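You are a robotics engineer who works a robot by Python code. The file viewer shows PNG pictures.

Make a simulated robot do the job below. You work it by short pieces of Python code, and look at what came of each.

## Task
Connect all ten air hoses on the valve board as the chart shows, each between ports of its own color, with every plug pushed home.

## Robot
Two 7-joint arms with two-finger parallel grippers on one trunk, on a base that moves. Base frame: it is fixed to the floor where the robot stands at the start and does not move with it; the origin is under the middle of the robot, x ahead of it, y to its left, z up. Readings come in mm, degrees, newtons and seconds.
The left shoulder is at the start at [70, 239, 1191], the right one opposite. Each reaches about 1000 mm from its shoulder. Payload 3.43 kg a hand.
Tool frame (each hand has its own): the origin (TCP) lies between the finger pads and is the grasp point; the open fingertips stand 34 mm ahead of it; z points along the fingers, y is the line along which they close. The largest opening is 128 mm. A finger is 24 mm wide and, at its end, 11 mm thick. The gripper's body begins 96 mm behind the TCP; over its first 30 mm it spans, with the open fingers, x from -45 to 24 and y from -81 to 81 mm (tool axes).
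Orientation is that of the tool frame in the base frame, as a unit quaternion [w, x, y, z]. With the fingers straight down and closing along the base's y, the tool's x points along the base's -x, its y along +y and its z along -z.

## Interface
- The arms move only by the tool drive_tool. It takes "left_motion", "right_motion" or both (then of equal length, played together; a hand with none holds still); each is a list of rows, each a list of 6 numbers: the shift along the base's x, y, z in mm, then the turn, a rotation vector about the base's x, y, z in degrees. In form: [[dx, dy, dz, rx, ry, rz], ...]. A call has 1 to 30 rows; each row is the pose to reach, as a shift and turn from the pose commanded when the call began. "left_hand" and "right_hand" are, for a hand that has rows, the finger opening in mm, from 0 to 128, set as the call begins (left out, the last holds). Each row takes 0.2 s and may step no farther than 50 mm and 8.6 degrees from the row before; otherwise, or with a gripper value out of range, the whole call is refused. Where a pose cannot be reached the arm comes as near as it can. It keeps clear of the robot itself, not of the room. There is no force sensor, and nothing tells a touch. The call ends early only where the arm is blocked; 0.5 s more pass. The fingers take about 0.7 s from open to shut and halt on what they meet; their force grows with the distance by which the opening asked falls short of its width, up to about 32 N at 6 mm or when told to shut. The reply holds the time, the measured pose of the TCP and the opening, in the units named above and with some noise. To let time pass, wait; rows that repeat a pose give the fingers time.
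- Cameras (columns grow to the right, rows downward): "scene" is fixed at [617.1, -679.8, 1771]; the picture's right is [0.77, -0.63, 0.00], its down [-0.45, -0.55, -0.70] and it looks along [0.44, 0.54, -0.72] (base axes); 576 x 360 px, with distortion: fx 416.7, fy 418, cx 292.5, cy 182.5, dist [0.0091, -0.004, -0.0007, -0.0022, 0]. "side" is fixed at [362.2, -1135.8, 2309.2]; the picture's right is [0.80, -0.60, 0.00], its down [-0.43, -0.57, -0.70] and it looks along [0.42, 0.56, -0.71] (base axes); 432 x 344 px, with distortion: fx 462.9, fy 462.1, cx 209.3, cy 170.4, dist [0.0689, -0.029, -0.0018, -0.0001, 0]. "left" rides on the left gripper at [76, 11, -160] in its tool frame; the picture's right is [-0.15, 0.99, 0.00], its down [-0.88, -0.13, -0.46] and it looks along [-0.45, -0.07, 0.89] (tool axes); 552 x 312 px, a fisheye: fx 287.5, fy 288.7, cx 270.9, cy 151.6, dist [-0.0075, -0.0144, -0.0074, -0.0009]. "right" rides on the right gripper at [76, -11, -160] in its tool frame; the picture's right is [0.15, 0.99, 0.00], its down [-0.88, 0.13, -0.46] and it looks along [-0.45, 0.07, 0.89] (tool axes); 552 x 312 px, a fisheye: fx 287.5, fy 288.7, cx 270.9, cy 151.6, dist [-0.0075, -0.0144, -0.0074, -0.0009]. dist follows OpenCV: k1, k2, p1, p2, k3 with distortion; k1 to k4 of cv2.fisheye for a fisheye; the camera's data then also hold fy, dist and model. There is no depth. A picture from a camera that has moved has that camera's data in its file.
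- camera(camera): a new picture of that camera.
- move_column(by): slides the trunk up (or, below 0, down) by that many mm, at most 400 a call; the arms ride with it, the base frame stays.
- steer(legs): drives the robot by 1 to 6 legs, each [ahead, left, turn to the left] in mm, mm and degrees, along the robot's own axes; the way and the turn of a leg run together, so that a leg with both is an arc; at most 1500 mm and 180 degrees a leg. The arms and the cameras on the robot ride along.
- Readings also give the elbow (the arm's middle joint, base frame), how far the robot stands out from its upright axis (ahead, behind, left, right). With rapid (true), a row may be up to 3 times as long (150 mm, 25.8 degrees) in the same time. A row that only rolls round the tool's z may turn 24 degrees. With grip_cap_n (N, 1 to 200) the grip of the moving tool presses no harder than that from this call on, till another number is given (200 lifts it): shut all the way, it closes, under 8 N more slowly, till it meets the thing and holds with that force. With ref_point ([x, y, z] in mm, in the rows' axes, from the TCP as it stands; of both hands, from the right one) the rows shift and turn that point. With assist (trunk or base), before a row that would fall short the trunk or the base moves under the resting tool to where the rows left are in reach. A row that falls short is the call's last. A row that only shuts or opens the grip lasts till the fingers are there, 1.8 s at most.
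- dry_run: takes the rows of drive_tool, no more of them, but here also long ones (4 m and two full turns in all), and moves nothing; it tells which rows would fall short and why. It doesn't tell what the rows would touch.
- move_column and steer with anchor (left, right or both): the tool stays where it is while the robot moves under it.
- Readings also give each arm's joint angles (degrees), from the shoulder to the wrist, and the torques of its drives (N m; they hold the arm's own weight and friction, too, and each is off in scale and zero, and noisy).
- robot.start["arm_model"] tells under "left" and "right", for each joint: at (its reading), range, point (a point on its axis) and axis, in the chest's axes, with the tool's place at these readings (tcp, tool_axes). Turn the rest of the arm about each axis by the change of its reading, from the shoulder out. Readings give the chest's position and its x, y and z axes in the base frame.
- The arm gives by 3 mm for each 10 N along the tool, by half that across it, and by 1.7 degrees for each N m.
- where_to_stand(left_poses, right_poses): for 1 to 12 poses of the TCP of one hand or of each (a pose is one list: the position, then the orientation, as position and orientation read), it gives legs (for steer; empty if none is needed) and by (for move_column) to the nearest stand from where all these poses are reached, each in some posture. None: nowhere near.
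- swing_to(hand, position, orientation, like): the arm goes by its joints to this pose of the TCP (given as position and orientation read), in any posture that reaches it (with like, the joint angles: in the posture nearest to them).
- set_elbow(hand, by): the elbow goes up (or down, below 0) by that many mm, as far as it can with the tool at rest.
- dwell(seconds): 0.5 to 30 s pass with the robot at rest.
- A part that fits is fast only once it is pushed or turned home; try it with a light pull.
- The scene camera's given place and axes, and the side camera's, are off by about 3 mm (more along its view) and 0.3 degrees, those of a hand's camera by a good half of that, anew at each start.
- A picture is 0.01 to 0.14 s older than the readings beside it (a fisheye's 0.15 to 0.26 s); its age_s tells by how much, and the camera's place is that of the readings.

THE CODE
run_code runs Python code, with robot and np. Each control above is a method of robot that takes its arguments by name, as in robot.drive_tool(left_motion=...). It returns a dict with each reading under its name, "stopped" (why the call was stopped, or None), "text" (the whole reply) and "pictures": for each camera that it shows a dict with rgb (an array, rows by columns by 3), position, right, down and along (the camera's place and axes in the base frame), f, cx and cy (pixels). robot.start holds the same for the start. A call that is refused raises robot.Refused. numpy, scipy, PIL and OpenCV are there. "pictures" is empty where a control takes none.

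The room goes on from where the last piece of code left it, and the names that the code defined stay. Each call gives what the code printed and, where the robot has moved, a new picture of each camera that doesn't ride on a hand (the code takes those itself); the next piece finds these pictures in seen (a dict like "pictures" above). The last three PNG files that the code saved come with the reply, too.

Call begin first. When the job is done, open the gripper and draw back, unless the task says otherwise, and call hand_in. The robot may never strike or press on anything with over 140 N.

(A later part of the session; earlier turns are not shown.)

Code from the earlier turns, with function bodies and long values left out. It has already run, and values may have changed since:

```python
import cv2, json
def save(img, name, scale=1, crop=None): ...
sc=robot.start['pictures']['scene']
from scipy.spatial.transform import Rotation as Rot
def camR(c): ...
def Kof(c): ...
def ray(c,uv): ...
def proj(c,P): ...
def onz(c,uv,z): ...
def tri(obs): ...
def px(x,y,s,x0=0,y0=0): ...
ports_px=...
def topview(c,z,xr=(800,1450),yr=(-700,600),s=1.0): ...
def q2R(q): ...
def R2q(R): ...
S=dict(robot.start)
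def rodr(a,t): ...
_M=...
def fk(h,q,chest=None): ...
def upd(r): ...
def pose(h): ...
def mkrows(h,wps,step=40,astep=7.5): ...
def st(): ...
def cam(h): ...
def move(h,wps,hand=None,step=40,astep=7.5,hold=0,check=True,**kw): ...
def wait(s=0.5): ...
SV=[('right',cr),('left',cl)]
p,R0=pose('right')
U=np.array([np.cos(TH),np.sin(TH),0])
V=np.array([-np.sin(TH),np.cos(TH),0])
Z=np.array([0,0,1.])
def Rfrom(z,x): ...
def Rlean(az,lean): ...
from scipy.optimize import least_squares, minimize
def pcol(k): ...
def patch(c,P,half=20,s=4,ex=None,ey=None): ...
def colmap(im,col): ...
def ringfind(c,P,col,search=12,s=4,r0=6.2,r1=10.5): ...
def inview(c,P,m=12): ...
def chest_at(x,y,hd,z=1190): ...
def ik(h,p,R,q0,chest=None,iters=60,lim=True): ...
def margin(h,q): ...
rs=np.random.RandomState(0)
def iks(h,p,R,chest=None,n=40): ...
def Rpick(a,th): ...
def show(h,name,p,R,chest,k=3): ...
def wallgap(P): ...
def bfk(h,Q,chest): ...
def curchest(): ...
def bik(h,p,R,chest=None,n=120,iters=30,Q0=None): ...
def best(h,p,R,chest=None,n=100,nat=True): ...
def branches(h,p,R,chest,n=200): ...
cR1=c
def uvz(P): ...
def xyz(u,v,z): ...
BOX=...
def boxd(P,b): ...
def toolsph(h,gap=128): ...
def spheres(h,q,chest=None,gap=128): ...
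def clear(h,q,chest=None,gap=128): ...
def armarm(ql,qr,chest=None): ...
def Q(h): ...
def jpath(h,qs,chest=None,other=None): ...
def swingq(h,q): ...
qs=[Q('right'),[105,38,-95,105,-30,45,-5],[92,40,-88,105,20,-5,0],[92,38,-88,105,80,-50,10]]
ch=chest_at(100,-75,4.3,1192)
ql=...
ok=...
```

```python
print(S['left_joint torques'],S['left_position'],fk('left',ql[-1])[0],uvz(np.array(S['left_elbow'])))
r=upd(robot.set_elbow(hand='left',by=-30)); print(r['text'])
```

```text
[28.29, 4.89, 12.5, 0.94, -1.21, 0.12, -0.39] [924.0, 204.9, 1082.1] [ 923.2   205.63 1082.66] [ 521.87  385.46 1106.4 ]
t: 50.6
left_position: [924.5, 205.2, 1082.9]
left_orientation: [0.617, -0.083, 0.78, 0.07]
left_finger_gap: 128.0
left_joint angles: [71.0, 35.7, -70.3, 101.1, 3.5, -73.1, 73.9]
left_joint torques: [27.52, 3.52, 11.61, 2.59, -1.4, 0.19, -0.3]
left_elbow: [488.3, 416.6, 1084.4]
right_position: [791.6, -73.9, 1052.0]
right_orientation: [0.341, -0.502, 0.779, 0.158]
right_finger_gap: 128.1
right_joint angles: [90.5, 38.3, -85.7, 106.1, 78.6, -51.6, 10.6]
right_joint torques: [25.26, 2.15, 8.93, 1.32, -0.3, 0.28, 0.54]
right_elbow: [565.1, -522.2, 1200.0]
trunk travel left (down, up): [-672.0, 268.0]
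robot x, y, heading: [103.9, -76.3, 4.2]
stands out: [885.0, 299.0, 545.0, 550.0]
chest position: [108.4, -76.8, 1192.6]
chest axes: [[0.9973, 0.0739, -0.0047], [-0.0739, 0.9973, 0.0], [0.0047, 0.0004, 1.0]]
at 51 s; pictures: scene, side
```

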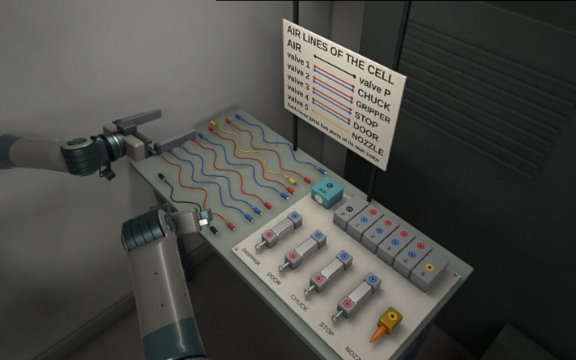

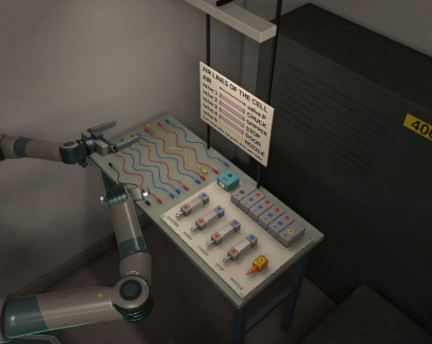

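```python
r=upd(robot.set_elbow(hand='left',by=-170)); st(); print(S['left_joint torques'])
def spheres(h,q,chest=None,gap=128):
    p,R,pts,ax=fk(h,q,chest); L=[]
    for t in np.linspace(0,1,6): L.append([*(pts[1]+(pts[3]-pts[1])*t),80 if t in(0,1) else 65])
    for t in np.linspace(0.2,0.9,4): L.append([*(pts[3]+(pts[5]-pts[3])*t),55])
    T=toolsph(h,gap); L+=np.c_[T[:,:3]@R.T+p,T[:,3]].tolist()
    return np.array(L)
print(clear('left',Q('left')))
c=cam('left'); save(c['rgb'],'a.png',2)
```

```text
left [ 922.9  205.1 1081.5] z [0.95, 0.22, -0.23] x [-0.22, -0.04, -0.97] gap 128.0 q [44.6, 11.6, -21.3, 101.1, -10.1, -70.7, 29.0] elb [470.0, 262.6, 910.2]
right [ 791.5  -74.2 1051.9] z [0.37, 0.59, -0.72] x [-0.26, -0.67, -0.69] gap 128.1 q [90.6, 38.3, -85.7, 106.1, 78.7, -51.7, 10.5] elb [563.4, -524.4, 1199.2]
base [103.9, -76.3, 4.2] chest [108.1, -77.6, 1190.8] out [885.0, 299.0, 385.0, 550.0] t 52.7
[26.65, 3.06, 5.13, 4.74, -0.87, 0.95, -0.4]
{'table': 265.9113409489895, 'board': 277.0218090875396, 'chart': 379.2678297009494, 'post1': 386.3349397886141, 'post2': 487.6126510219092, 'wall': 129.6289298082609, 'cab': 660.1969136541791, 'black': 624.2733957081566, 'lamp': 462.4932913117956}
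at 53 s; pictures: scene, side, a.png
```

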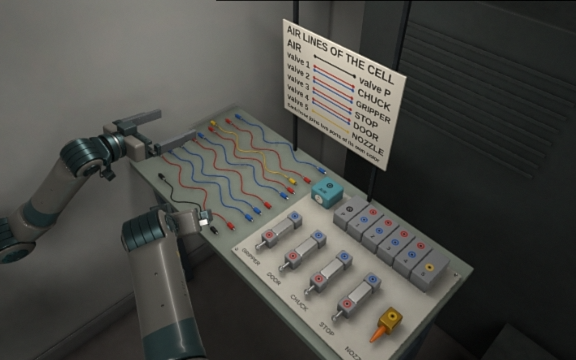

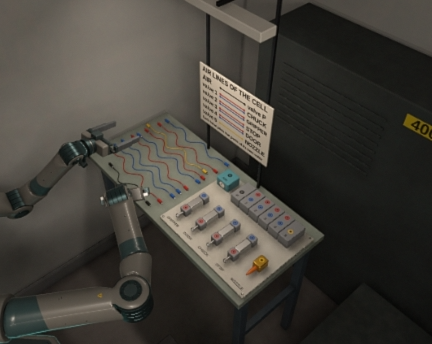

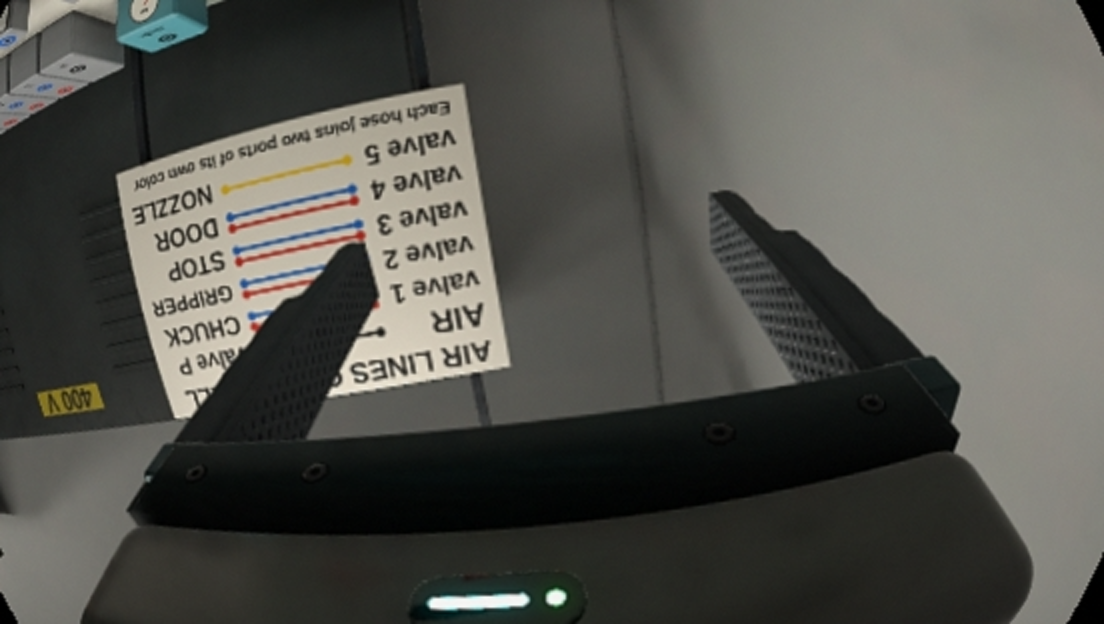

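```python
def interp(pa,Ra,wps,step=40,astep=7.5):
    out=[]
    for p,R in wps:
        p=np.array(p,float); R=Ra if R is None else R
        rv=Rot.from_matrix(R@Ra.T).as_rotvec()
        n=max(1,int(np.ceil(np.linalg.norm(p-pa)/step)),int(np.ceil(np.degrees(np.linalg.norm(rv))/astep)))
        for i in range(1,n+1): out.append((pa+(p-pa)*i/n,Rot.from_rotvec(rv*i/n).as_matrix()@Ra))
        pa,Ra=p,R
    return out
def sim(h,q0,wps,chest=None,step=40,astep=7.5):
    q=np.array(q0,float); p,R,_,_=fk(h,q,chest); qs=[];ok=True
    for p_,R_ in interp(p,R,wps,step/2,astep/2):
        q,o=ik(h,p_,R_,q,chest,15); ok&=o; qs.append(q)
    return np.array(qs),ok
ch=chest_at(400.2,-51.9,4.3,1191)
tests=[([96.5,22.9,-73.2,88.5,-84.3,109.3,-112.5],[([1000,20,1000],R0),([1000,30,880],R0)],[82.8,10.0,-91.1,87.4,-97.1,87.3,-102.3]),
([82.8,10.0,-91.1,87.4,-97.1,87.3,-102.3],[([1000,30,960],None),([1080,-120,960],Rlean(180,0))],[88.6,25.0,-86.8,85.2,-91.6,92.4,-119.9]),
([88.6,25.0,-86.8,85.2,-91.6,92.4,-119.9],[([1090,-330,960],Rlean(180,0))],[89.6,46.0,-87.5,88.2,-90.5,92.1,-137.7]),
([89.6,46.0,-87.5,88.2,-90.5,92.1,-137.7],[([1150,-340,940],Rlean(180,25))],[84.5,51.5,-86.8,96.6,-111.8,71.6,-132.3]),
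([84.5,51.5,-86.8,96.6,-111.8,71.6,-132.3],[([1050,-280,1100],Rlean(180,10)),([950,-220,1130],Rlean(75,25))],[125.8,25.9,-115.8,103.6,-63.6,101.0,-8.4])]
for a,w,b in tests:
    qs,ok=sim('right',a,w,ch); print(np.round(qs[-1]),b,ok)
```

```text
[  78.   10.  -85.   86. -101.   92. -105.] [82.8, 10.0, -91.1, 87.4, -97.1, 87.3, -102.3] True
[  88.   25.  -87.   84.  -91.   92. -121.] [88.6, 25.0, -86.8, 85.2, -91.6, 92.4, -119.9] True
[  88.   46.  -87.   87.  -91.   92. -139.] [89.6, 46.0, -87.5, 88.2, -90.5, 92.1, -137.7] True
[  84.   51.  -88.   95. -112.   71. -133.] [84.5, 51.5, -86.8, 96.6, -111.8, 71.6, -132.3] True
[113.  29. -98. 103. -71. 114.  -3.] [125.8, 25.9, -115.8, 103.6, -63.6, 101.0, -8.4] True
at 53 s; pictures: none, as the robot has not moved
```

```python
def rep(h,qs,chest,other=None,gap=30,skip=()):
    worst={}
    for q in qs:
        c=clear(h,q,chest,gap)
        if other is not None: c['arm']=armarm(q,other,chest) if h=='left' else armarm(other,q,chest)
        for k,v in c.items(): worst[k]=min(worst.get(k,1e9),v)
    rng=_M[h]['rng']; mg=np.minimum(qs-rng[:,0],rng[:,1]-qs).min(0)
    return dict(marg=(int(mg.argmin())+1,round(mg.min())),**{k:round(v) for k,v in worst.items() if v<90 and k not in skip})
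def tcp_for(P,R,d=24): return np.array(P,float)-R[:,2]*d
def refine(h,p,R,q0,chest,n=60):
    Q0=np.array(q0)+rs.randn(n,7)*20
    Qs,pts,mg=bik(h,p,R,chest,Q0=Q0); ok=(Qs[:,5]<0)&(wallgap(pts[:,3])>150)&(np.abs(Qs-q0).max(1)<70)
    i=np.argmax(ok); return Qs[i]
for base in[(470,20,20,1400),(450,50,25,1400),(480,60,20,1350)]:
    ch=chest_at(*base); print(base)
    RR=Rpick(-V,45);RL=Rpick(V,45)
    qr=refine('right',tcp_for([920,56,792],RR),RR,[60,-2,-123,66,77,-96,8],ch)
    ql_=refine('left',tcp_for([905,358,792],RL),RL,[16,0,-22,73,-39,-93,-85],ch)
    print(' R',np.round(qr),rep('right',qr[None],ch)); print(' L',np.round(ql_),rep('left',ql_[None],ch))
    qs,ok=sim('right',qr,[(tcp_for([920,56,850],RR),RR),(tcp_for([920,56,900],Rlean(-90,45)),Rlean(-90,45))],ch)
    print(' R lift',ok,np.round(qs[-1]),rep('right',qs,ch)); qr2=qs[-1]
    print(' armarm at L pick',armarm(ql_,qr2,ch))
    for W in[[860,400,1150],[800,400,1100]]:
        qs,ok=sim('left',ql_,[(tcp_for([905,358,900],RL),RL),(W,Rpick(V*0.7+U*0.7,50))],ch)
        print(' L wait',ok,np.round(qs[-1]),rep('left',qs,ch),armarm(qs[-1],qr,ch))
```

```text
(470, 20, 20, 1400)
 R [  64.   -3. -127.   70.   82.  -94.   10.] {'marg': (3, 20), 'table': 16, 'board': 76}
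 L [  11.   -9.  -28.   78.  -47. -101.  -82.] {'marg': (6, 14), 'table': 16}
 R lift True [  61.   55. -112.  119.   40.  -17.   12.] {'marg': (6, 17), 'table': 35, 'board': 76}
 armarm at L pick 79.94566187942681
 L wait False [  13.   -8.  -18.  143.  -42. -114. -166.] {'marg': (4, 1), 'table': 34, 'wall': 78} 131.95046841225997
 L wait False [   3.    6.  -25.  143.  -36. -114. -150.] {'marg': (4, 1), 'table': 34, 'wall': 70} 101.40044255035957
(450, 50, 25, 1400)
 R [  65.    7. -125.   78.   80.  -93.   13.] {'marg': (6, 22), 'table': 16, 'board': 76}
 L [  18.  -11.  -40.   68.  -40. -104.  -75.] {'marg': (6, 11), 'table': 16}
 R lift True [  62.   64. -114.  119.   43.  -12.    7.] {'marg': (6, 18), 'table': 35, 'board': 76}
 armarm at L pick 79.94419322663646
 L wait False [  16.  -10.  -28.  138.  -44. -114. -160.] {'marg': (6, 1), 'table': 34, 'wall': 78} 140.37006068602219
 L wait False [   7.    1.  -35.  143.  -40. -114. -149.] {'marg': (4, 1), 'table': 34, 'wall': 73} 131.7975490752393
(480, 60, 20, 1350)
 R [  70.    3. -127.   87.   84.  -95.   18.] {'marg': (3, 20), 'table': 16, 'board': 76}
 L [   8.  -14.  -28.   87.  -54. -106.  -89.] {'marg': (6, 9), 'table': 16, 'wall': 87}
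 R lift True [  69.   62. -116.  127.   45.  -18.    8.] {'marg': (4, 14), 'table': 35, 'board': 76}
 armarm at L pick 79.94333383765536
 L wait False [  18.  -18.  -23.  143.  -56. -114. -171.] {'marg': (4, 1), 'table': 34, 'wall': 78} 111.38611226013185
 L wait False [   3.  -12.  -26.  143.  -53. -114. -171.] {'marg': (4, 1), 'table': 34, 'wall': 87} 75.7936289682099
at 53 s; pictures: none, as the robot has not moved
```

```python
ch=chest_at(470,20,18,1420)
qr=refine('right',tcp_for([920,56,792],RR),RR,[60,-2,-123,66,77,-96,8],ch)
qrh=sim('right',qr,[(tcp_for([920,56,880],RR),RR)],ch)[0][-1]
qL=refine('left',tcp_for([905,358,792],RL),RL,[16,0,-22,73,-39,-93,-85],ch)
print(np.round(qr),np.round(qL))
res=[]
for i in range(3000):
    q=qL+rs.randn(7)*[20,8,15,20,20,25,20]+[-10,5,0,15,10,20,20]
    if margin('left',q).min()<20: continue
    c=clear('left',q,ch,30); p,R,pts,_=fk('left',q,ch)
    if min(c.values())<70 or p[2]<880 or wallgap(p)<90: continue
    a=min(armarm(q,qr,ch),armarm(q,qrh,ch))
    if a<70: continue
    res.append((np.linalg.norm(q-qL),q,a,p,R))
res.sort(key=lambda x:x[0])
for d,q,a,p,R in res[:6]: print(round(d),np.round(q),round(a),np.round(p),R[:,2],R[:,0],np.round(fk('left',q,ch)[2][3]))
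```

```text
[  60.   -5. -124.   64.   77.  -96.    6.] [  11.   -8.  -27.   76.  -46. -100.  -80.]
at 53 s; pictures: none, as the robot has not moved
```

```python
res=[]
Qs=qL+rs.randn(30000,7)*[30,10,25,25,30,35,30]+[0,8,-10,15,20,30,30]
rng=_M['left']['rng']; Qs=Qs[np.minimum(Qs-rng[:,0],rng[:,1]-Qs).min(1)>18]
p,R,pts,_=bfk('left',Qs,ch); m=(p[:,2]>870)&(wallgap(p)>70)&(wallgap(pts[:,5])>110)&(wallgap(pts[:,3])>130)&(Qs[:,5]<-10)
print(m.sum())
for q in Qs[m][:2500]:
    c=clear('left',q,ch,30)
    if min(c.values())<45: continue
    a=min(armarm(q,qr,ch),armarm(q,qrh,ch))
    if a<50: continue
    p,R,pts,_=fk('left',q,ch)
    res.append((np.linalg.norm(q-qL),q,a,p,R))
res.sort(key=lambda x:x[0]); print(len(res))
for d,q,a,p,R in res[:10]: print(round(d),np.round(q),round(a),np.round(p),R[:,2],R[:,0],np.round(fk('left',q,ch)[2][3]))
```

```text
3582
327
47 [ 41.  -0. -20.  94. -21. -88. -67.] 55 [1176.  438. 1188.] [ 0.64  0.52 -0.57] [-0.54  0.83  0.15] [ 757.  348. 1119.]
55 [ 49.   0. -40.  86. -44. -72. -57.] 50 [1243.  358. 1315.] [0.79 0.61 0.02] [-0.57  0.72  0.4 ] [ 790.  354. 1157.]
56 [ 33.  -2. -32. 117. -59. -74. -70.] 52 [1079.  373. 1373.] [0.7  0.69 0.17] [-0.71  0.65  0.28] [ 717.  318. 1079.]
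56 [ 27.   1. -26. 119. -49. -70. -87.] 63 [1075.  410. 1320.] [0.76 0.65 0.07] [-0.58  0.62  0.53] [ 679.  329. 1055.]
56 [-15.  -3. -13. 118. -44. -88. -59.] 61 [766. 403. 873.] [ 0.15  0.64 -0.76] [-0.71  0.6   0.36] [398. 213. 999.]
58 [ 42.   3. -45. 108. -17. -90. -75.] 52 [1153.  260. 1233.] [ 0.86  0.34 -0.38] [-0.14  0.88  0.46] [ 752.  364. 1119.]
59 [ 41.   3. -32. 110. -49. -96. -44.] 69 [1087.  437. 1321.] [ 0.56  0.81 -0.15] [-0.83  0.55 -0.11] [ 748.  362. 1114.]
61 [ 51.  -0. -32.  78. -35. -58. -92.] 56 [1295.  392. 1318.] [ 0.86  0.5  -0.05] [-0.28  0.56  0.78] [ 803.  359. 1176.]
61 [-19.  11. -31. 124. -41. -91. -69.] 70 [732. 353. 874.] [ 0.3   0.6  -0.74] [-0.29  0.8   0.52] [ 335.  295. 1011.]
61 [ 35.  -3. -16. 117. -35. -75. -54.] 57 [1107.  439. 1353.] [ 0.79  0.61 -0.07] [-0.6   0.76 -0.25] [ 731.  321. 1090.]
at 53 s; pictures: none, as the robot has not moved
```

```python
def OTHER(h): return 'left' if h=='right' else 'right'
def go(h,wps,hand=None,step=40,astep=7.5,hold=0,minwall=15,minarm=5,force=False,verbose=False,chunk=14,**kw):
    p0,R0_=pose(h); path=interp(p0,R0_,wps,step,astep)
    gap=S[h+'_finger_gap'] if hand is None else hand
    first=True
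    while path:
        # model check of what is left, from the measured joints
        pm,Rm,_,_=fk(h,Q(h)); off=pm-pose(h)[0]
        qs,ok=sim(h,Q(h),[(p+off,R) for p,R in path],None,200,30)
        w=rep(h,qs,None,Q(OTHER(h)),gap)
        if verbose and first: print(h,'plan',ok,np.round(qs[-1]),w)
        bad=[k for k,v in w.items() if k in('wall','chart','post1','post2','cab','black','lamp') and v<minwall]
        if w.get('arm',99)<minarm: bad.append('arm')
        if w.get('table',99)<0 or w.get('board',99)<0: bad.append('table')
        if bad and not force: raise RuntimeError(f'clearance {w}')
        part,path=path[:chunk],path[chunk:]
        pc,Rc=pose(h)
        rows=[[*map(float,p-pc),*map(float,np.degrees(Rot.from_matrix(R@Rc.T).as_rotvec()))] for p,R in part+path]
        d=robot.dry_run(**{h+'_motion':rows[:30]})
        if 'every row is in reach' not in d['text']:
            if first or 'row' in d['text']: raise RuntimeError(d['text'])
        rows=rows[:len(part)]
        if not path: rows+=[rows[-1]]*hold
        a={h+'_motion':rows}
        if hand is not None and first: a[h+'_hand']=hand
        r=upd(robot.drive_tool(**a,**kw)); first=False
        for ln in r['text'].split('\n'):
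            if 'short' in ln or 'block' in ln or 'reach' in ln: print('!!',ln)
        if r['stopped']: raise RuntimeError(r['stopped'])
    return r
upd(robot.move_column(by=230)); st()
qw=np.array([33,0,-32,108,-25,-85,-60.])
pw,Rw,_,_=fk('left',qw,ch); print(pw,Rw[:,2],clear('left',qw,ch),armarm(qw,qr,ch),armarm(qw,qrh,ch))
p,R,_,_=fk('left',qw); qs,ok=sim('left',Q('left'),[(p,R)]); print(ok,np.round(qs[-1]),rep('left',qs,None,Q('right')))
print(rep('right',Q('right')[None],ch,qw),fk('right',Q('right'),ch)[0])
```

```text
left [ 925.1  205.9 1311.3] z [0.95, 0.21, -0.23] x [-0.22, -0.04, -0.97] gap 128.0 q [44.5, 11.3, -21.0, 101.1, -10.4, -70.6, 28.7] elb [468.9, 262.8, 1142.4]
right [ 791.4  -74.4 1281.1] z [0.37, 0.59, -0.72] x [-0.26, -0.67, -0.69] gap 128.1 q [90.5, 38.3, -85.7, 106.3, 78.6, -51.7, 10.7] elb [563.7, -526.7, 1429.7]
base [103.9, -76.3, 4.2] chest [110.3, -77.3, 1420.6] out [886.0, 299.0, 383.0, 551.0] t 56.2
[1140.98  326.87 1196.83] [ 0.8   0.44 -0.4 ] {'table': 252.35186344318794, 'board': 402.87660347209453, 'chart': 162.240712479521, 'post1': 190.1509572416934, 'post2': 456.4294644116087, 'wall': 81.93847813799516, 'cab': 808.5022072917424, 'black': 461.1831997974493, 'lamp': 203.11327611952768} 94.90309067265395 33.83647989430597
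True [ 53.  19. -63. 108.  -7. -95. -27.] {'marg': (6, 20), 'wall': 83, 'arm': 44}
{'marg': (4, 38), 'lamp': 26, 'arm': 43} [1131.5   182.46 1286.3 ]
at 56 s; pictures: scene, side
```

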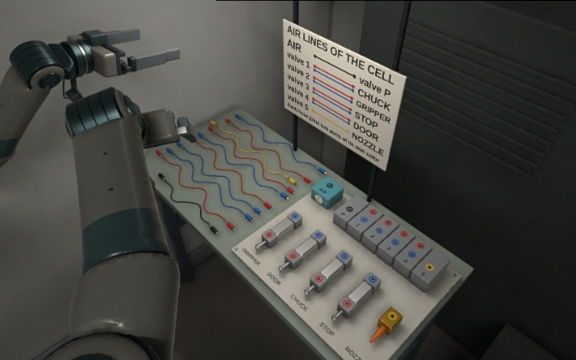

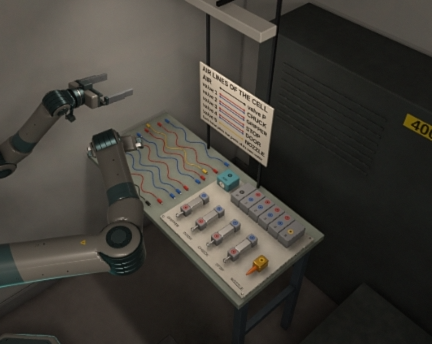

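```python
def base(): return np.array(S['robot x, y, heading'],float)
def T2(b):
    return Rot.from_euler('z',b[2],degrees=True).as_matrix(),np.array([b[0],b[1],0.])
def moved_chest(b,dz=0):
    R0_,p0=T2(base()); R1,p1=T2(b); c=curchest(); D=R1@R0_.T
    return (D@(c[0]-p0)+p1+Z*dz,D@c[1])
def to_now(b,p,R,dz=0):
    "pose now that becomes (p,R) once the base is at b"
    R0_,p0=T2(base()); R1,p1=T2(b); D=R0_@R1.T
    return D@(np.array(p,float)-p1)+p0-Z*dz,D@R
def leg_to(b):
    b0=base(); th=np.radians(b[2]-b0[2]); d=T2(b0)[0].T@np.array([b[0]-b0[0],b[1]-b0[1],0])
    M=np.eye(2) if abs(th)<1e-4 else np.array([[np.sin(th),np.cos(th)-1],[1-np.cos(th),np.sin(th)]])/th
    return [*map(float,np.linalg.solve(M,d[:2])),float(b[2]-b0[2])]
def basecheck(b):
    worst={}
    for t in np.linspace(0,1,10):
        ch_=moved_chest(base()*(1-t)+np.array(b)*t)
        for h in('left','right'):
            for k,v in clear(h,Q(h),ch_,S[h+'_finger_gap']).items(): worst[h[0]+k]=min(worst.get(h[0]+k,1e9),v)
    return {k:round(v) for k,v in worst.items() if v<90}
def drive_to(b,minc=30,**kw):
    if 'anchor' not in kw:
        w=basecheck(b)
        if any(v<minc for v in w.values()): raise RuntimeError(f'base path {w}')
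    r=upd(robot.steer(legs=[leg_to(b)],**kw))
    for ln in r['text'].split('\n'):
        if 'short' in ln or 'bump' in ln or 'block' in ln: print('!!',ln)
    return r
BI=(620,-110,4.3)
go('right',[to_now(BI,[1150,-250,1020],Rlean(-125,30))],verbose=True)
go('left',[to_now(BI,[1080,100,1020],Rlean(160,35))],verbose=True)
st(); print(basecheck(BI))
```

```text
right plan True [ 69.  56. -98. 124.  54. -48.  23.] {'marg': (4, 20)}
left plan True [  5.  26. -24. 139.  18. -95.  20.] {'marg': (4, 5), 'wall': 30}
left [ 564.6  134.1 1019.9] z [0.55, -0.15, -0.82] x [-0.79, 0.22, -0.57] gap 128.0 q [4.7, 25.7, -24.1, 138.3, 17.8, -94.6, 20.3] elb [201.9, 346.0, 1035.3]
right [ 633.9 -217.  1021.4] z [0.26, 0.43, -0.86] x [-0.44, -0.74, -0.5] gap 128.1 q [67.9, 55.7, -96.9, 123.7, 53.5, -48.1, 22.3] elb [462.5, -627.3, 1318.8]
base [103.9, -76.3, 4.2] chest [107.8, -77.4, 1421.5] out [595.0, 299.0, 492.0, 648.0] t 62.3
{'lwall': 30}
at 62 s; pictures: scene, side
```

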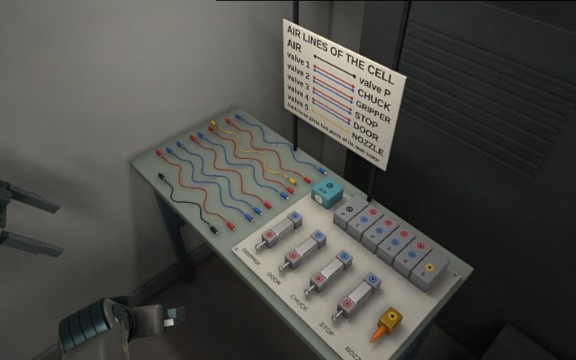

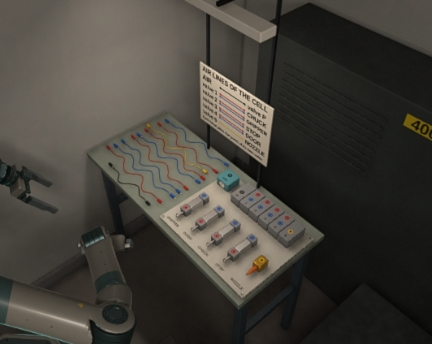

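```python
drive_to(BI,minc=25); wait(); st()
cl=cam('left');cr=cam('right'); SV+=[('left',cl),('right',cr)]
save(cl['rgb'],'a.png',2);save(cr['rgb'],'b.png',2)
```

```text
left [1080.   100.9 1018.4] z [0.55, -0.15, -0.82] x [-0.79, 0.22, -0.57] gap 128.0 q [4.7, 25.7, -24.1, 138.2, 17.7, -94.6, 20.2] elb [719.1, 312.2, 1034.8]
right [1149.5 -251.8 1020.3] z [0.26, 0.43, -0.86] x [-0.44, -0.74, -0.5] gap 128.1 q [67.9, 55.6, -96.9, 123.7, 53.6, -48.0, 22.2] elb [973.3, -660.0, 1318.0]
base [617.2, -109.9, 4.1] chest [622.4, -110.5, 1421.7] out [596.0, 299.0, 492.0, 648.0] t 66.0
at 66 s; pictures: scene, side, a.png, b.png
```

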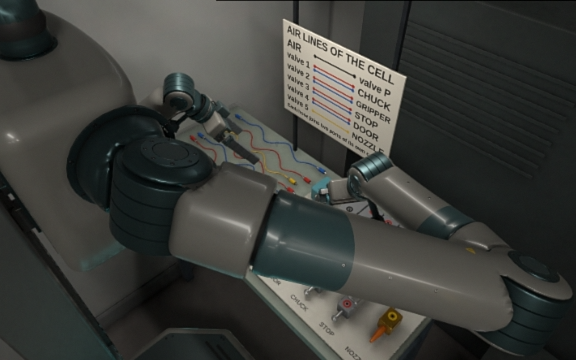

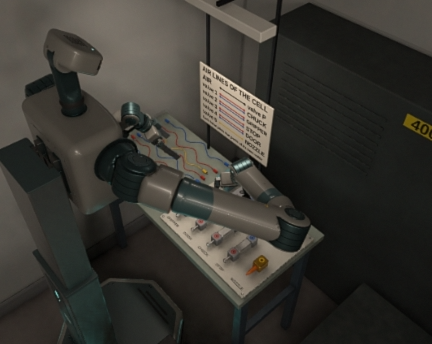

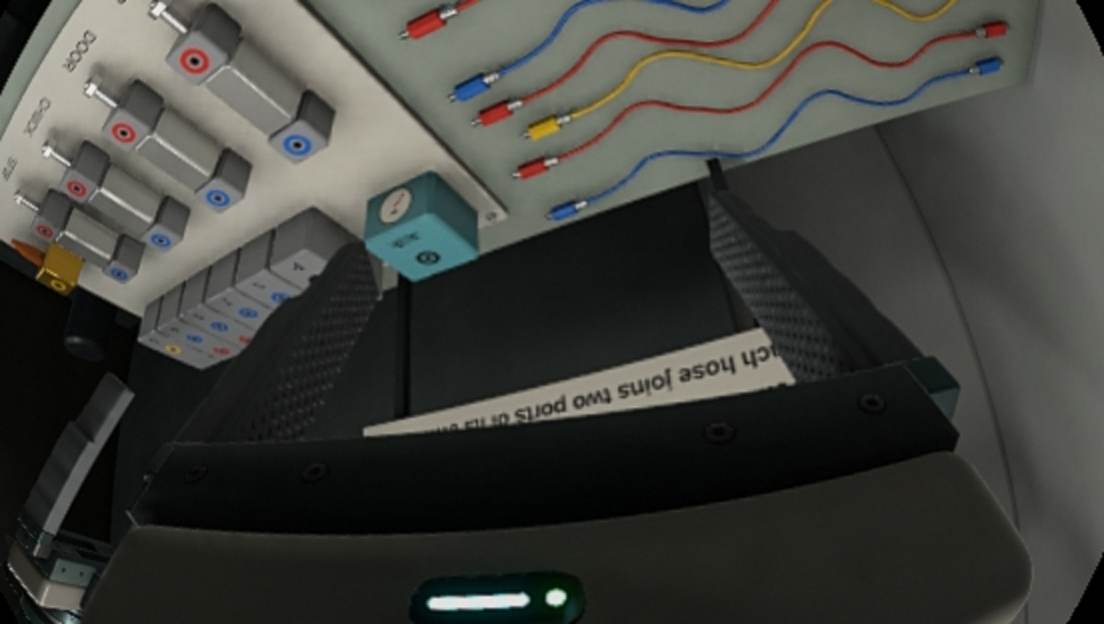

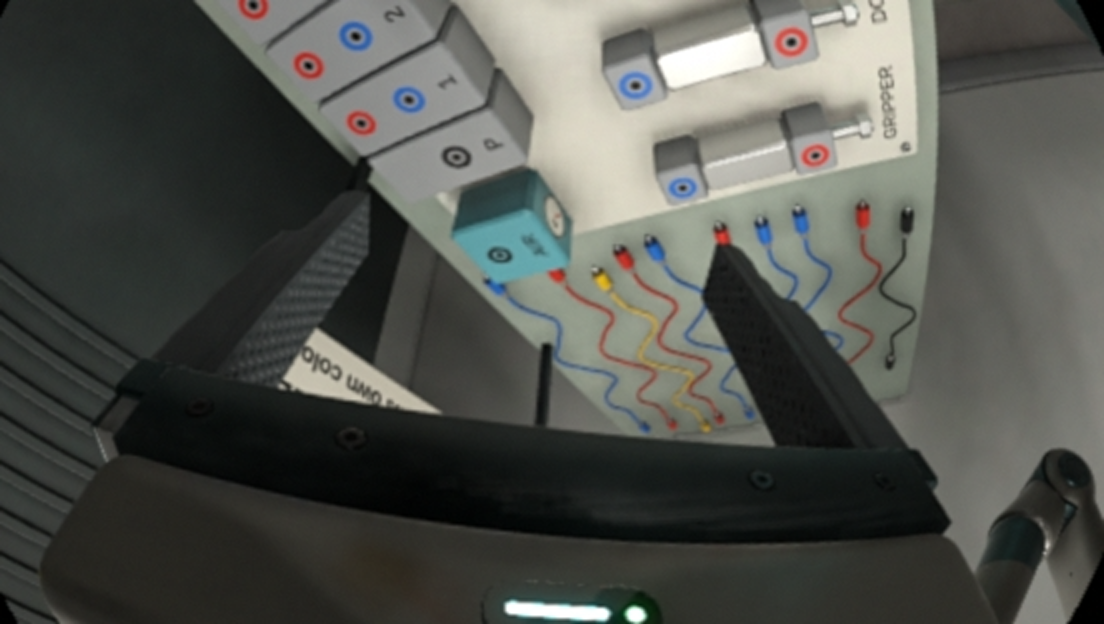

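```python
imgs=[]
for P,R in [([1240,-270,915],Rlean(-120,35)),([1240,-400,950],Rlean(-100,20)),([1180,-430,1000],Rlean(-140,15))]:
    go('right',[(P,R)],verbose=True); wait(); c=cam('right'); SV.append(('right',c)); imgs.append(c['rgb'])
for P,R in [([1210,-60,930],Rlean(160,25)),([1130,-130,950],Rlean(135,25)),([1100,-60,1000],Rlean(120,20))]:
    go('left',[(P,R)],verbose=True); wait(); c=cam('left'); SV.append(('left',c)); imgs.append(c['rgb'])
st()
save(np.vstack([np.hstack([imgs[i],imgs[i+3]]) for i in range(3)]),'a.png')
```

```text
right plan True [  65.   48. -104.   95.   75.  -26.  -10.] {'marg': (4, 27), 'board': 79}
right plan True [  75.   54. -108.   89.   99.  -47.  -52.] {'marg': (3, 39), 'board': 88}
right plan True [  80.   65. -109.  112.   71.  -52.   13.] {'marg': (4, 32)}
left plan True [ 22.   4. -38. 100.   9. -92.  20.] {'marg': (4, 11)}
left plan True [ 21.   5. -46. 110.  17. -95.   8.] {'marg': (6, 20)}
left plan True [  25.   13.  -42.  120.   34. -106.   -2.] {'marg': (6, 9)}
left [1100.4  -62.5 1000.3] z [0.19, -0.28, -0.94] x [-0.53, 0.78, -0.34] gap 128.0 q [25.5, 14.3, -43.5, 120.0, 33.9, -105.1, -1.0] elb [864.6, 232.2, 1050.6]
right [1179.  -430.9 1001.3] z [0.19, 0.18, -0.97] x [-0.69, -0.68, -0.26] gap 128.1 q [79.4, 65.5, -108.3, 113.0, 69.7, -51.8, 13.3] elb [931.8, -705.2, 1373.2]
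base [617.3, -109.9, 4.1] chest [622.5, -112.6, 1421.6] out [600.0, 299.0, 400.0, 698.0] t 80.3
at 80 s; pictures: scene, side, a.png
```

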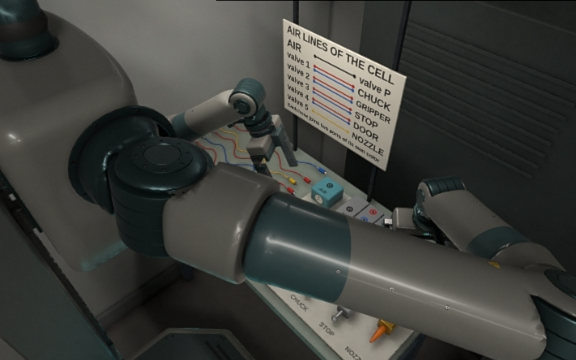

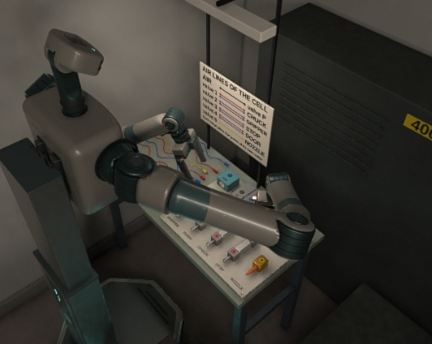

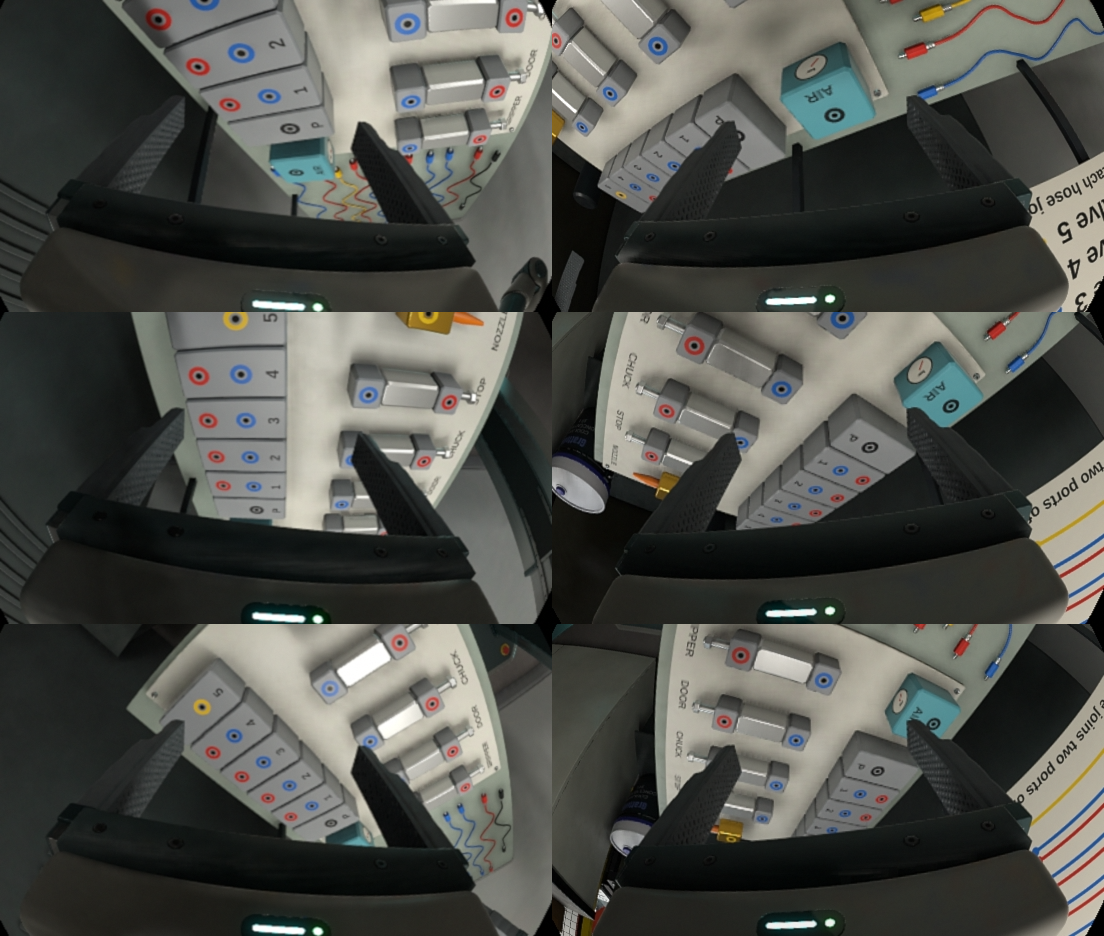

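```python
SV.append(('right',cR1))
def tri_all(P0,search,thr):
    OB={k:[] for k in P0}
    for i,(h,c) in enumerate(SV):
        for k,P in P0.items():
            if not inview(c,P,10): continue
            d=P-c['position']; 
            if -d[2]/np.linalg.norm(d)<0.45: continue
            Qp,uv,s_=ringfind(c,P,pcol(k),search=search)
            if s_>thr: OB[k].append((i,uv,s_))
    return OB
P0={}
for k,p in ports_px.items():
    z=825 if k[0] in 'GDCS' else 823 if k=='NOZ' else 838
    P0[k]=onz(sc,px(*p,5,225,165),z)+np.array([3,-10,0])
OB=tri_all(P0,14,0.8)
for k in P0:
    o=[(SV[i][1],uv) for i,uv,_ in OB[k]]
    if len(o)>1:
        P,e=tri(o); P0[k]=P; print(k,P,uvz(P),np.round(e,1))
    else: print(k,len(o))
```

```text
AIR [1277.63  -71.04  839.38] [1268.71 -166.64  839.38] [0.7 0.6 0.5 0.4 0.6]
P [1256.19 -176.9   839.53] [1239.39 -270.59  839.53] [0.5 0.9 1.4 0.1 0.6 0.2 0.6]
r1 [1300.72 -228.63  839.47] [1279.92 -325.52  839.47] [1.2 0.7 1.5 0.1 0.5 0.3 0.6 0.9]
b1 [1259.85 -231.45  839.5 ] [1238.95 -325.26  839.5 ] [0.5 1.1 1.  1.8 0.2 0.6 0.2 0.6 0.9]
r2 [1304.43 -283.28  839.81] [1279.52 -380.29  839.81] [1.  0.6 1.6 0.4 0.7 0.9]
b2 [1263.76 -285.97  839.67] [1238.76 -379.92  839.67] [1.3 0.9 1.8 0.4 0.8 0.3 1. ]
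r3 [1307.57 -338.6   840.99] [1278.5  -435.69  840.99] [0.4 1.8 0.7 0.9]
b3 [1267.29 -340.76  839.27] [1238.18 -434.82  839.27] [1.6 0.2 0.6 0.5 0.8]
r4 [1311.03 -393.32  840.81] [1277.85 -490.51  840.81] [0.7 0.6 0.8]
b4 [1270.42 -396.13  840.87] [1237.14 -490.27  840.87] [0.8 0.6 0.9]
y5 [1273.64 -450.3   838.51] [1236.3  -544.53  838.51] [0.6 0.8 0.5 0.3]
GRr [1023.83  -92.6   824.95] [1014.01 -169.1   824.95] [0.6 0.4 2.3 2.8 1.4 1.1 3.5 1.6 0.2]
GRb [1123.71  -85.55  824.98] [1114.13 -169.57  824.98] [0.9 3.  1.4 0.9 2.5 1.2 1.  0.7]
DOr [1030.35 -188.82  825.17] [1013.3  -265.54  825.17] [0.7 1.8 2.7 1.7 2.9 1.8 1.2 0.9 0.9 0.3]
DOb [1130.6  -182.14  825.17] [1113.76 -266.4   825.17] [0.9 3.3 0.8 2.  1.  1.1 1.  0.6 1. ]
CHr [1035.84 -285.47  825.15] [1011.52 -362.33  825.15] [0.7 1.5 0.9 1.8 0.2 0.2 1.4 0.7]
CHb [1135.99 -278.65  824.92] [1111.9  -363.04  824.92] [2.  1.1 2.3 2.4 0.4 1.5 0.3 0.9]
STr [1042.23 -382.28  824.97] [1010.63 -459.35  824.97] [0.6 1.1 0.8 0.1 0.5 1.2 0.6]
STb [1142.28 -375.55  825.03] [1110.91 -460.14  825.03] [0.3 1.6 0.9 2.7 0.2 0.6 1.3 0.8]
NOZ [1104.01 -477.24  822.2 ] [1065.12 -558.68  822.2 ] [0.7 0.7 0.2 0.  0.3]
at 80 s; pictures: none, as the robot has not moved
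```

```python
OB=tri_all(P0,6,0.85)
keys=list(P0)
def adj(c,d):
    "shift d[:3] and turn d[3:] (rad) in the camera's own axes"
    Rc=camR(c).T; c2=dict(c); c2['position']=np.array(c['position'])+Rc@d[:3]
    Rn=Rc@Rot.from_rotvec(d[3:]).as_matrix(); c2['right'],c2['down'],c2['along']=Rn.T
    return c2
byview={i:[(keys.index(k),uv) for k in keys for j,uv,_ in OB[k] if j==i] for i in range(len(SV))}
nv=len(SV)
def resid(x,pr=(0.8,0.12)):
    P=x[:60].reshape(20,3); m=x[60:72].reshape(2,6); v=x[72:].reshape(nv,6); r=[]
    for i,(h,c) in enumerate(SV):
        if not byview[i]: continue
        d=m[0 if h=='left' else 1]+v[i]; d=np.r_[d[:3],np.radians(d[3:])]
        c2=adj(c,d); idx=[a for a,_ in byview[i]]
        r.append(((proj(c2,P[idx])-np.array([b for _,b in byview[i]]))/0.15).ravel())
    r.append((m/np.array([2,2,2,.2,.2,.2])).ravel()); r.append((v/np.array([pr[0]]*3+[pr[1]]*3)).ravel())
    return np.concatenate(r)
x0=np.r_[np.array([P0[k] for k in keys]).ravel(),np.zeros(12+6*nv)]
sol=least_squares(resid,x0,loss='soft_l1',f_scale=2)
x=sol.x; nres=len(sol.fun)-12-6*nv
print('rms px',np.sqrt(np.mean(sol.fun[:nres]**2))*0.15)
PORT={k:x[:60].reshape(20,3)[i] for i,k in enumerate(keys)}
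for k in keys: print(k,PORT[k],uvz(PORT[k]))
MOUNT={'left':x[60:66],'right':x[66:72]}; print(MOUNT)
for i,(h,c) in enumerate(SV): print(i,h,len(byview[i]),x[72:].reshape(nv,6)[i])
```

```text
rms px 0.041919414412849375
AIR [1277.44  -70.02  841.84] [1268.59 -165.6   841.84]
P [1256.28 -176.51  842.2 ] [1239.51 -270.2   842.2 ]
r1 [1300.6  -228.68  842.34] [1279.79 -325.55  842.34]
b1 [1259.81 -231.24  842.27] [1238.92 -325.05  842.27]
r2 [1304.13 -283.38  842.41] [1279.22 -380.37  842.41]
b2 [1263.41 -286.02  842.38] [1238.41 -379.95  842.38]
r3 [1307.65 -338.14  842.52] [1278.62 -435.23  842.52]
b3 [1266.85 -340.89  842.61] [1237.72 -434.92  842.61]
r4 [1311.1  -392.88  842.71] [1277.95 -490.08  842.71]
b4 [1270.36 -395.6   842.72] [1237.12 -489.74  842.72]
y5 [1274.1  -450.12  842.51] [1236.77 -544.38  842.51]
GRr [1023.54  -91.92  828.41] [1013.77 -168.4   828.41]
GRb [1123.08  -85.34  828.27] [1113.52 -169.31  828.27]
DOr [1029.93 -188.47  828.42] [1012.9  -265.16  828.42]
DOb [1129.53 -181.91  828.32] [1112.71 -266.09  828.32]
CHr [1036.32 -285.04  828.5 ] [1012.03 -361.94  828.5 ]
CHb [1135.9  -278.48  828.47] [1111.82 -362.87  828.47]
STr [1042.71 -381.53  828.63] [1011.17 -458.63  828.63]
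STb [1142.23 -374.98  828.62] [1110.9  -459.56  828.62]
NOZ [1103.99 -474.71  828.18] [1065.28 -556.15  828.18]
{'left': array([ 0.52,  1.55, -4.13, -0.04, -0.07, -0.02]), 'right': array([ 1.26,  2.14, -2.49, -0.04, -0.11,  0.07])}
0 right 11 [ 0.41 -0.11 -0.66  0.02  0.04  0.05]
1 left 0 [-0.  0. -0. -0. -0. -0.]
2 right 1 [-0.15  0.56 -0.05 -0.05 -0.02 -0.05]
3 right 10 [-0.37  1.8  -0.17 -0.02 -0.02  0.03]
4 right 8 [ 0.1  -0.03  0.43 -0.03  0.02  0.02]
5 right 13 [ 0.18 -1.18 -0.43  0.07 -0.02  0.  ]
6 left 3 [-0.41 -0.11 -1.62  0.05 -0.15 -0.01]
7 right 10 [ 0.44  0.35 -1.6  -0.01  0.07 -0.04]
8 right 10 [ 0.24 -0.52  0.05  0.04 -0.04  0.  ]
9 right 12 [-0.34  0.24  1.39  0.03 -0.06  0.03]
10 right 12 [-0.71 -0.    0.31 -0.   -0.05 -0.05]
11 left 4 [ 0.38 -0.18 -0.21  0.02  0.03 -0.02]
12 left 7 [-0.08  0.33  0.31 -0.01  0.02  0.06]
13 left 8 [ 0.19  0.2   0.63 -0.08  0.05 -0.04]
14 right 8 [ 0.37 -0.44  0.22 -0.07  0.03  0.02]
at 80 s; pictures: none, as the robot has not moved
```

```python
CAMT={'left':(np.array([76,11,-160.]),),'right':(np.array([76,-11,-160.]),)}
def toolcam(h,c):
    "the picture's camera in tool axes, by the given data"
    return c
def cam_in_tool(h):
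    c=cam(h); p,R=pose(h)
    return R.T@(c['position']-p),R.T@camR(c).T
# nominal mount, from the stated numbers
def nominal(h):
    s=1 if h=='left' else -1
    return np.array([76,11*s,-160.])
wait()
CT={}
for h in('left','right'):
    a=[]; 
    for i in range(6):
        wait(); a.append(cam_in_tool(h))
    pos=np.mean([x_[0] for x_ in a],0); Rm=Rot.from_matrix(np.array([x_[1] for x_ in a])).mean().as_matrix()
    print(h,pos,np.std([x_[0] for x_ in a],0)); print(np.round(Rm.T,4).tolist()); CT[h]=(pos,Rm)
def camtool(h,c,corr=True):
    c2=dict(c); c2['position']=CT[h][0].copy(); c2['right'],c2['down'],c2['along']=CT[h][1].T
    if corr: m=MOUNT[h]; c2=adj(c2,np.r_[m[:3],np.radians(m[3:])])
    return c2
def mark(img,uvs,s,crop,col=(255,0,255),r=3):
    x0,y0,x1,y1=crop
    im=cv2.resize(img[y0:y1,x0:x1],None,fx=s,fy=s,interpolation=cv2.INTER_CUBIC).copy()
    for u,v in np.atleast_2d(uvs): cv2.circle(im,(int(round((u-x0+.5)*s-.5)),int(round((v-y0+.5)*s-.5))),r,col,-1)
    return im
rows=[]
for h,c in(('right',SV[3][1]),('left',SV[1][1])):
    corners=np.array([[x_,y_,34] for y_ in(-64,64) for x_ in(-12,12)],float)
    uv=proj(camtool(h,c),corners); uv0=proj(camtool(h,c,False),corners); print(uv,uv0)
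    ims=[]
    for j in(0,2):
        cx,cy=np.round(uv[j:j+2].mean(0)).astype(int); crop=(cx-25,cy-25,cx+25,cy+25)
        g=np.clip(c['rgb']*1.5,0,255).astype(np.uint8)
        im=mark(g,uv[j:j+2],10,crop)
        for u,v in uv0[j:j+2]: cv2.circle(im,(int((u-crop[0]+.5)*10),int((v-crop[1]+.5)*10)),3,(0,255,0),-1)
        ims.append(im)
    rows.append(np.hstack(ims))
save(np.vstack(rows),'a.png')
```

```text
left [  77.4    11.77 -159.52] [0.04 0.03 0.01]
[[-0.145, 0.9894, -0.0022], [-0.8804, -0.13, -0.4561], [-0.4516, -0.0642, 0.8899]]
right [  76.42   -9.23 -157.95] [0. 0. 0.]
[[0.1446, 0.9895, -0.0018], [-0.881, 0.128, -0.4555], [-0.4505, 0.0674, 0.8902]]
[[180.78 126.73]
 [181.54  96.36]
 [346.21 148.33]
 [353.98 119.71]] [[180.77 129.34]
 [181.56  98.63]
 [348.04 151.37]
 [356.07 122.57]]
[[191.7  149.76]
 [183.83 121.78]
 [354.39 127.96]
 [353.31  98.01]] [[190.57 151.97]
 [182.48 123.52]
 [356.28 129.76]
 [355.29  99.3 ]]
at 87 s; pictures: scene, side, a.png
```

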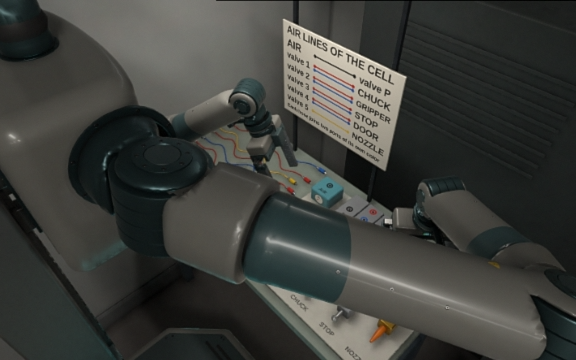

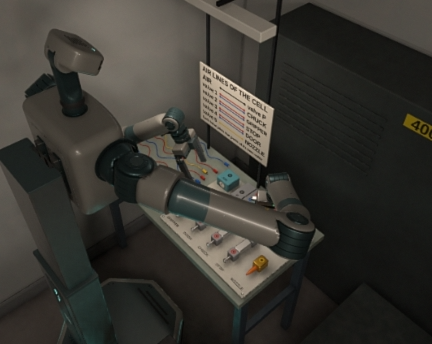

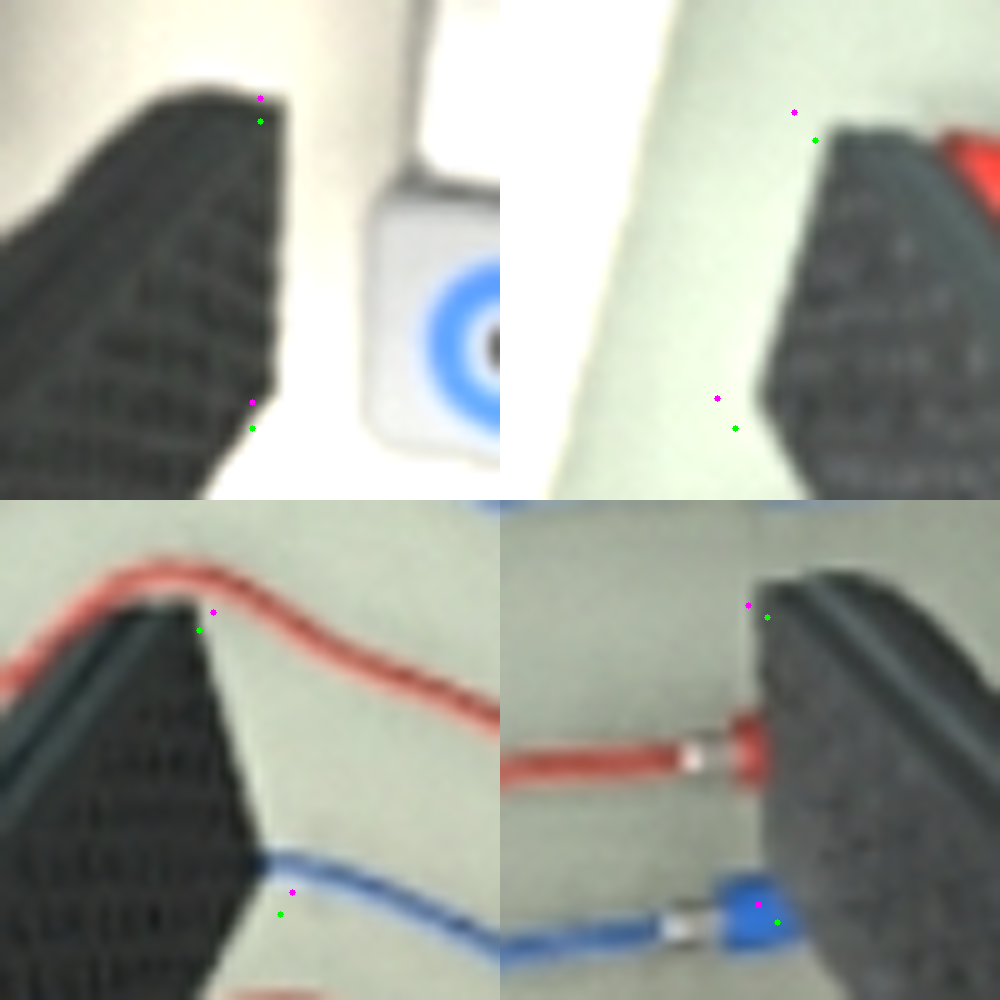

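```python
meas={'right':[[(287,100),(277,388)],[(333,130),(258,390)]],'left':[[(195,98),(263,362)],[(258,85),(262,350)]]}
for h,c in(('right',SV[3][1]),('left',SV[1][1])):
    corners=np.array([[x_,y_,34] for y_ in(-64,64) for x_ in(-12,12)],float)
    uv=proj(camtool(h,c),corners); mids=[]
    for n,j in enumerate((0,2)):
        cx,cy=np.round(uv[j:j+2].mean(0)).astype(int)
        mids+= [px(*m,10,cx-25,cy-25) for m in meas[h][n][::-1]]
    mids=np.array(mids)
    def f(z):
        c2=camtool(h,c); c2['position']=z[:3]
        cs=corners.copy(); cs[:,0]*=z[3]/12
        return (proj(c2,cs)-mids).ravel()
    s_=least_squares(f,np.r_[camtool(h,c)['position'],12]); print(h,s_.x,s_.fun,'BA:',camtool(h,c)['position'],'given',CT[h][0])
```

```text
right [  74.68  -10.41 -159.24   11.06] [ 0.05  0.15 -0.13  0.61  0.14 -0.12 -0.01 -0.66] BA: [  75.84   -7.88 -161.14] given [  76.42   -9.23 -157.95]
left [  74.13   12.48 -160.88   10.68] [ 0.12 -0.94 -0.25  0.02  0.37  0.83 -0.25  0.06] BA: [  77.83   12.35 -163.91] given [  77.4    11.77 -159.52]
at 87 s; pictures: none, as the robot has not moved
```

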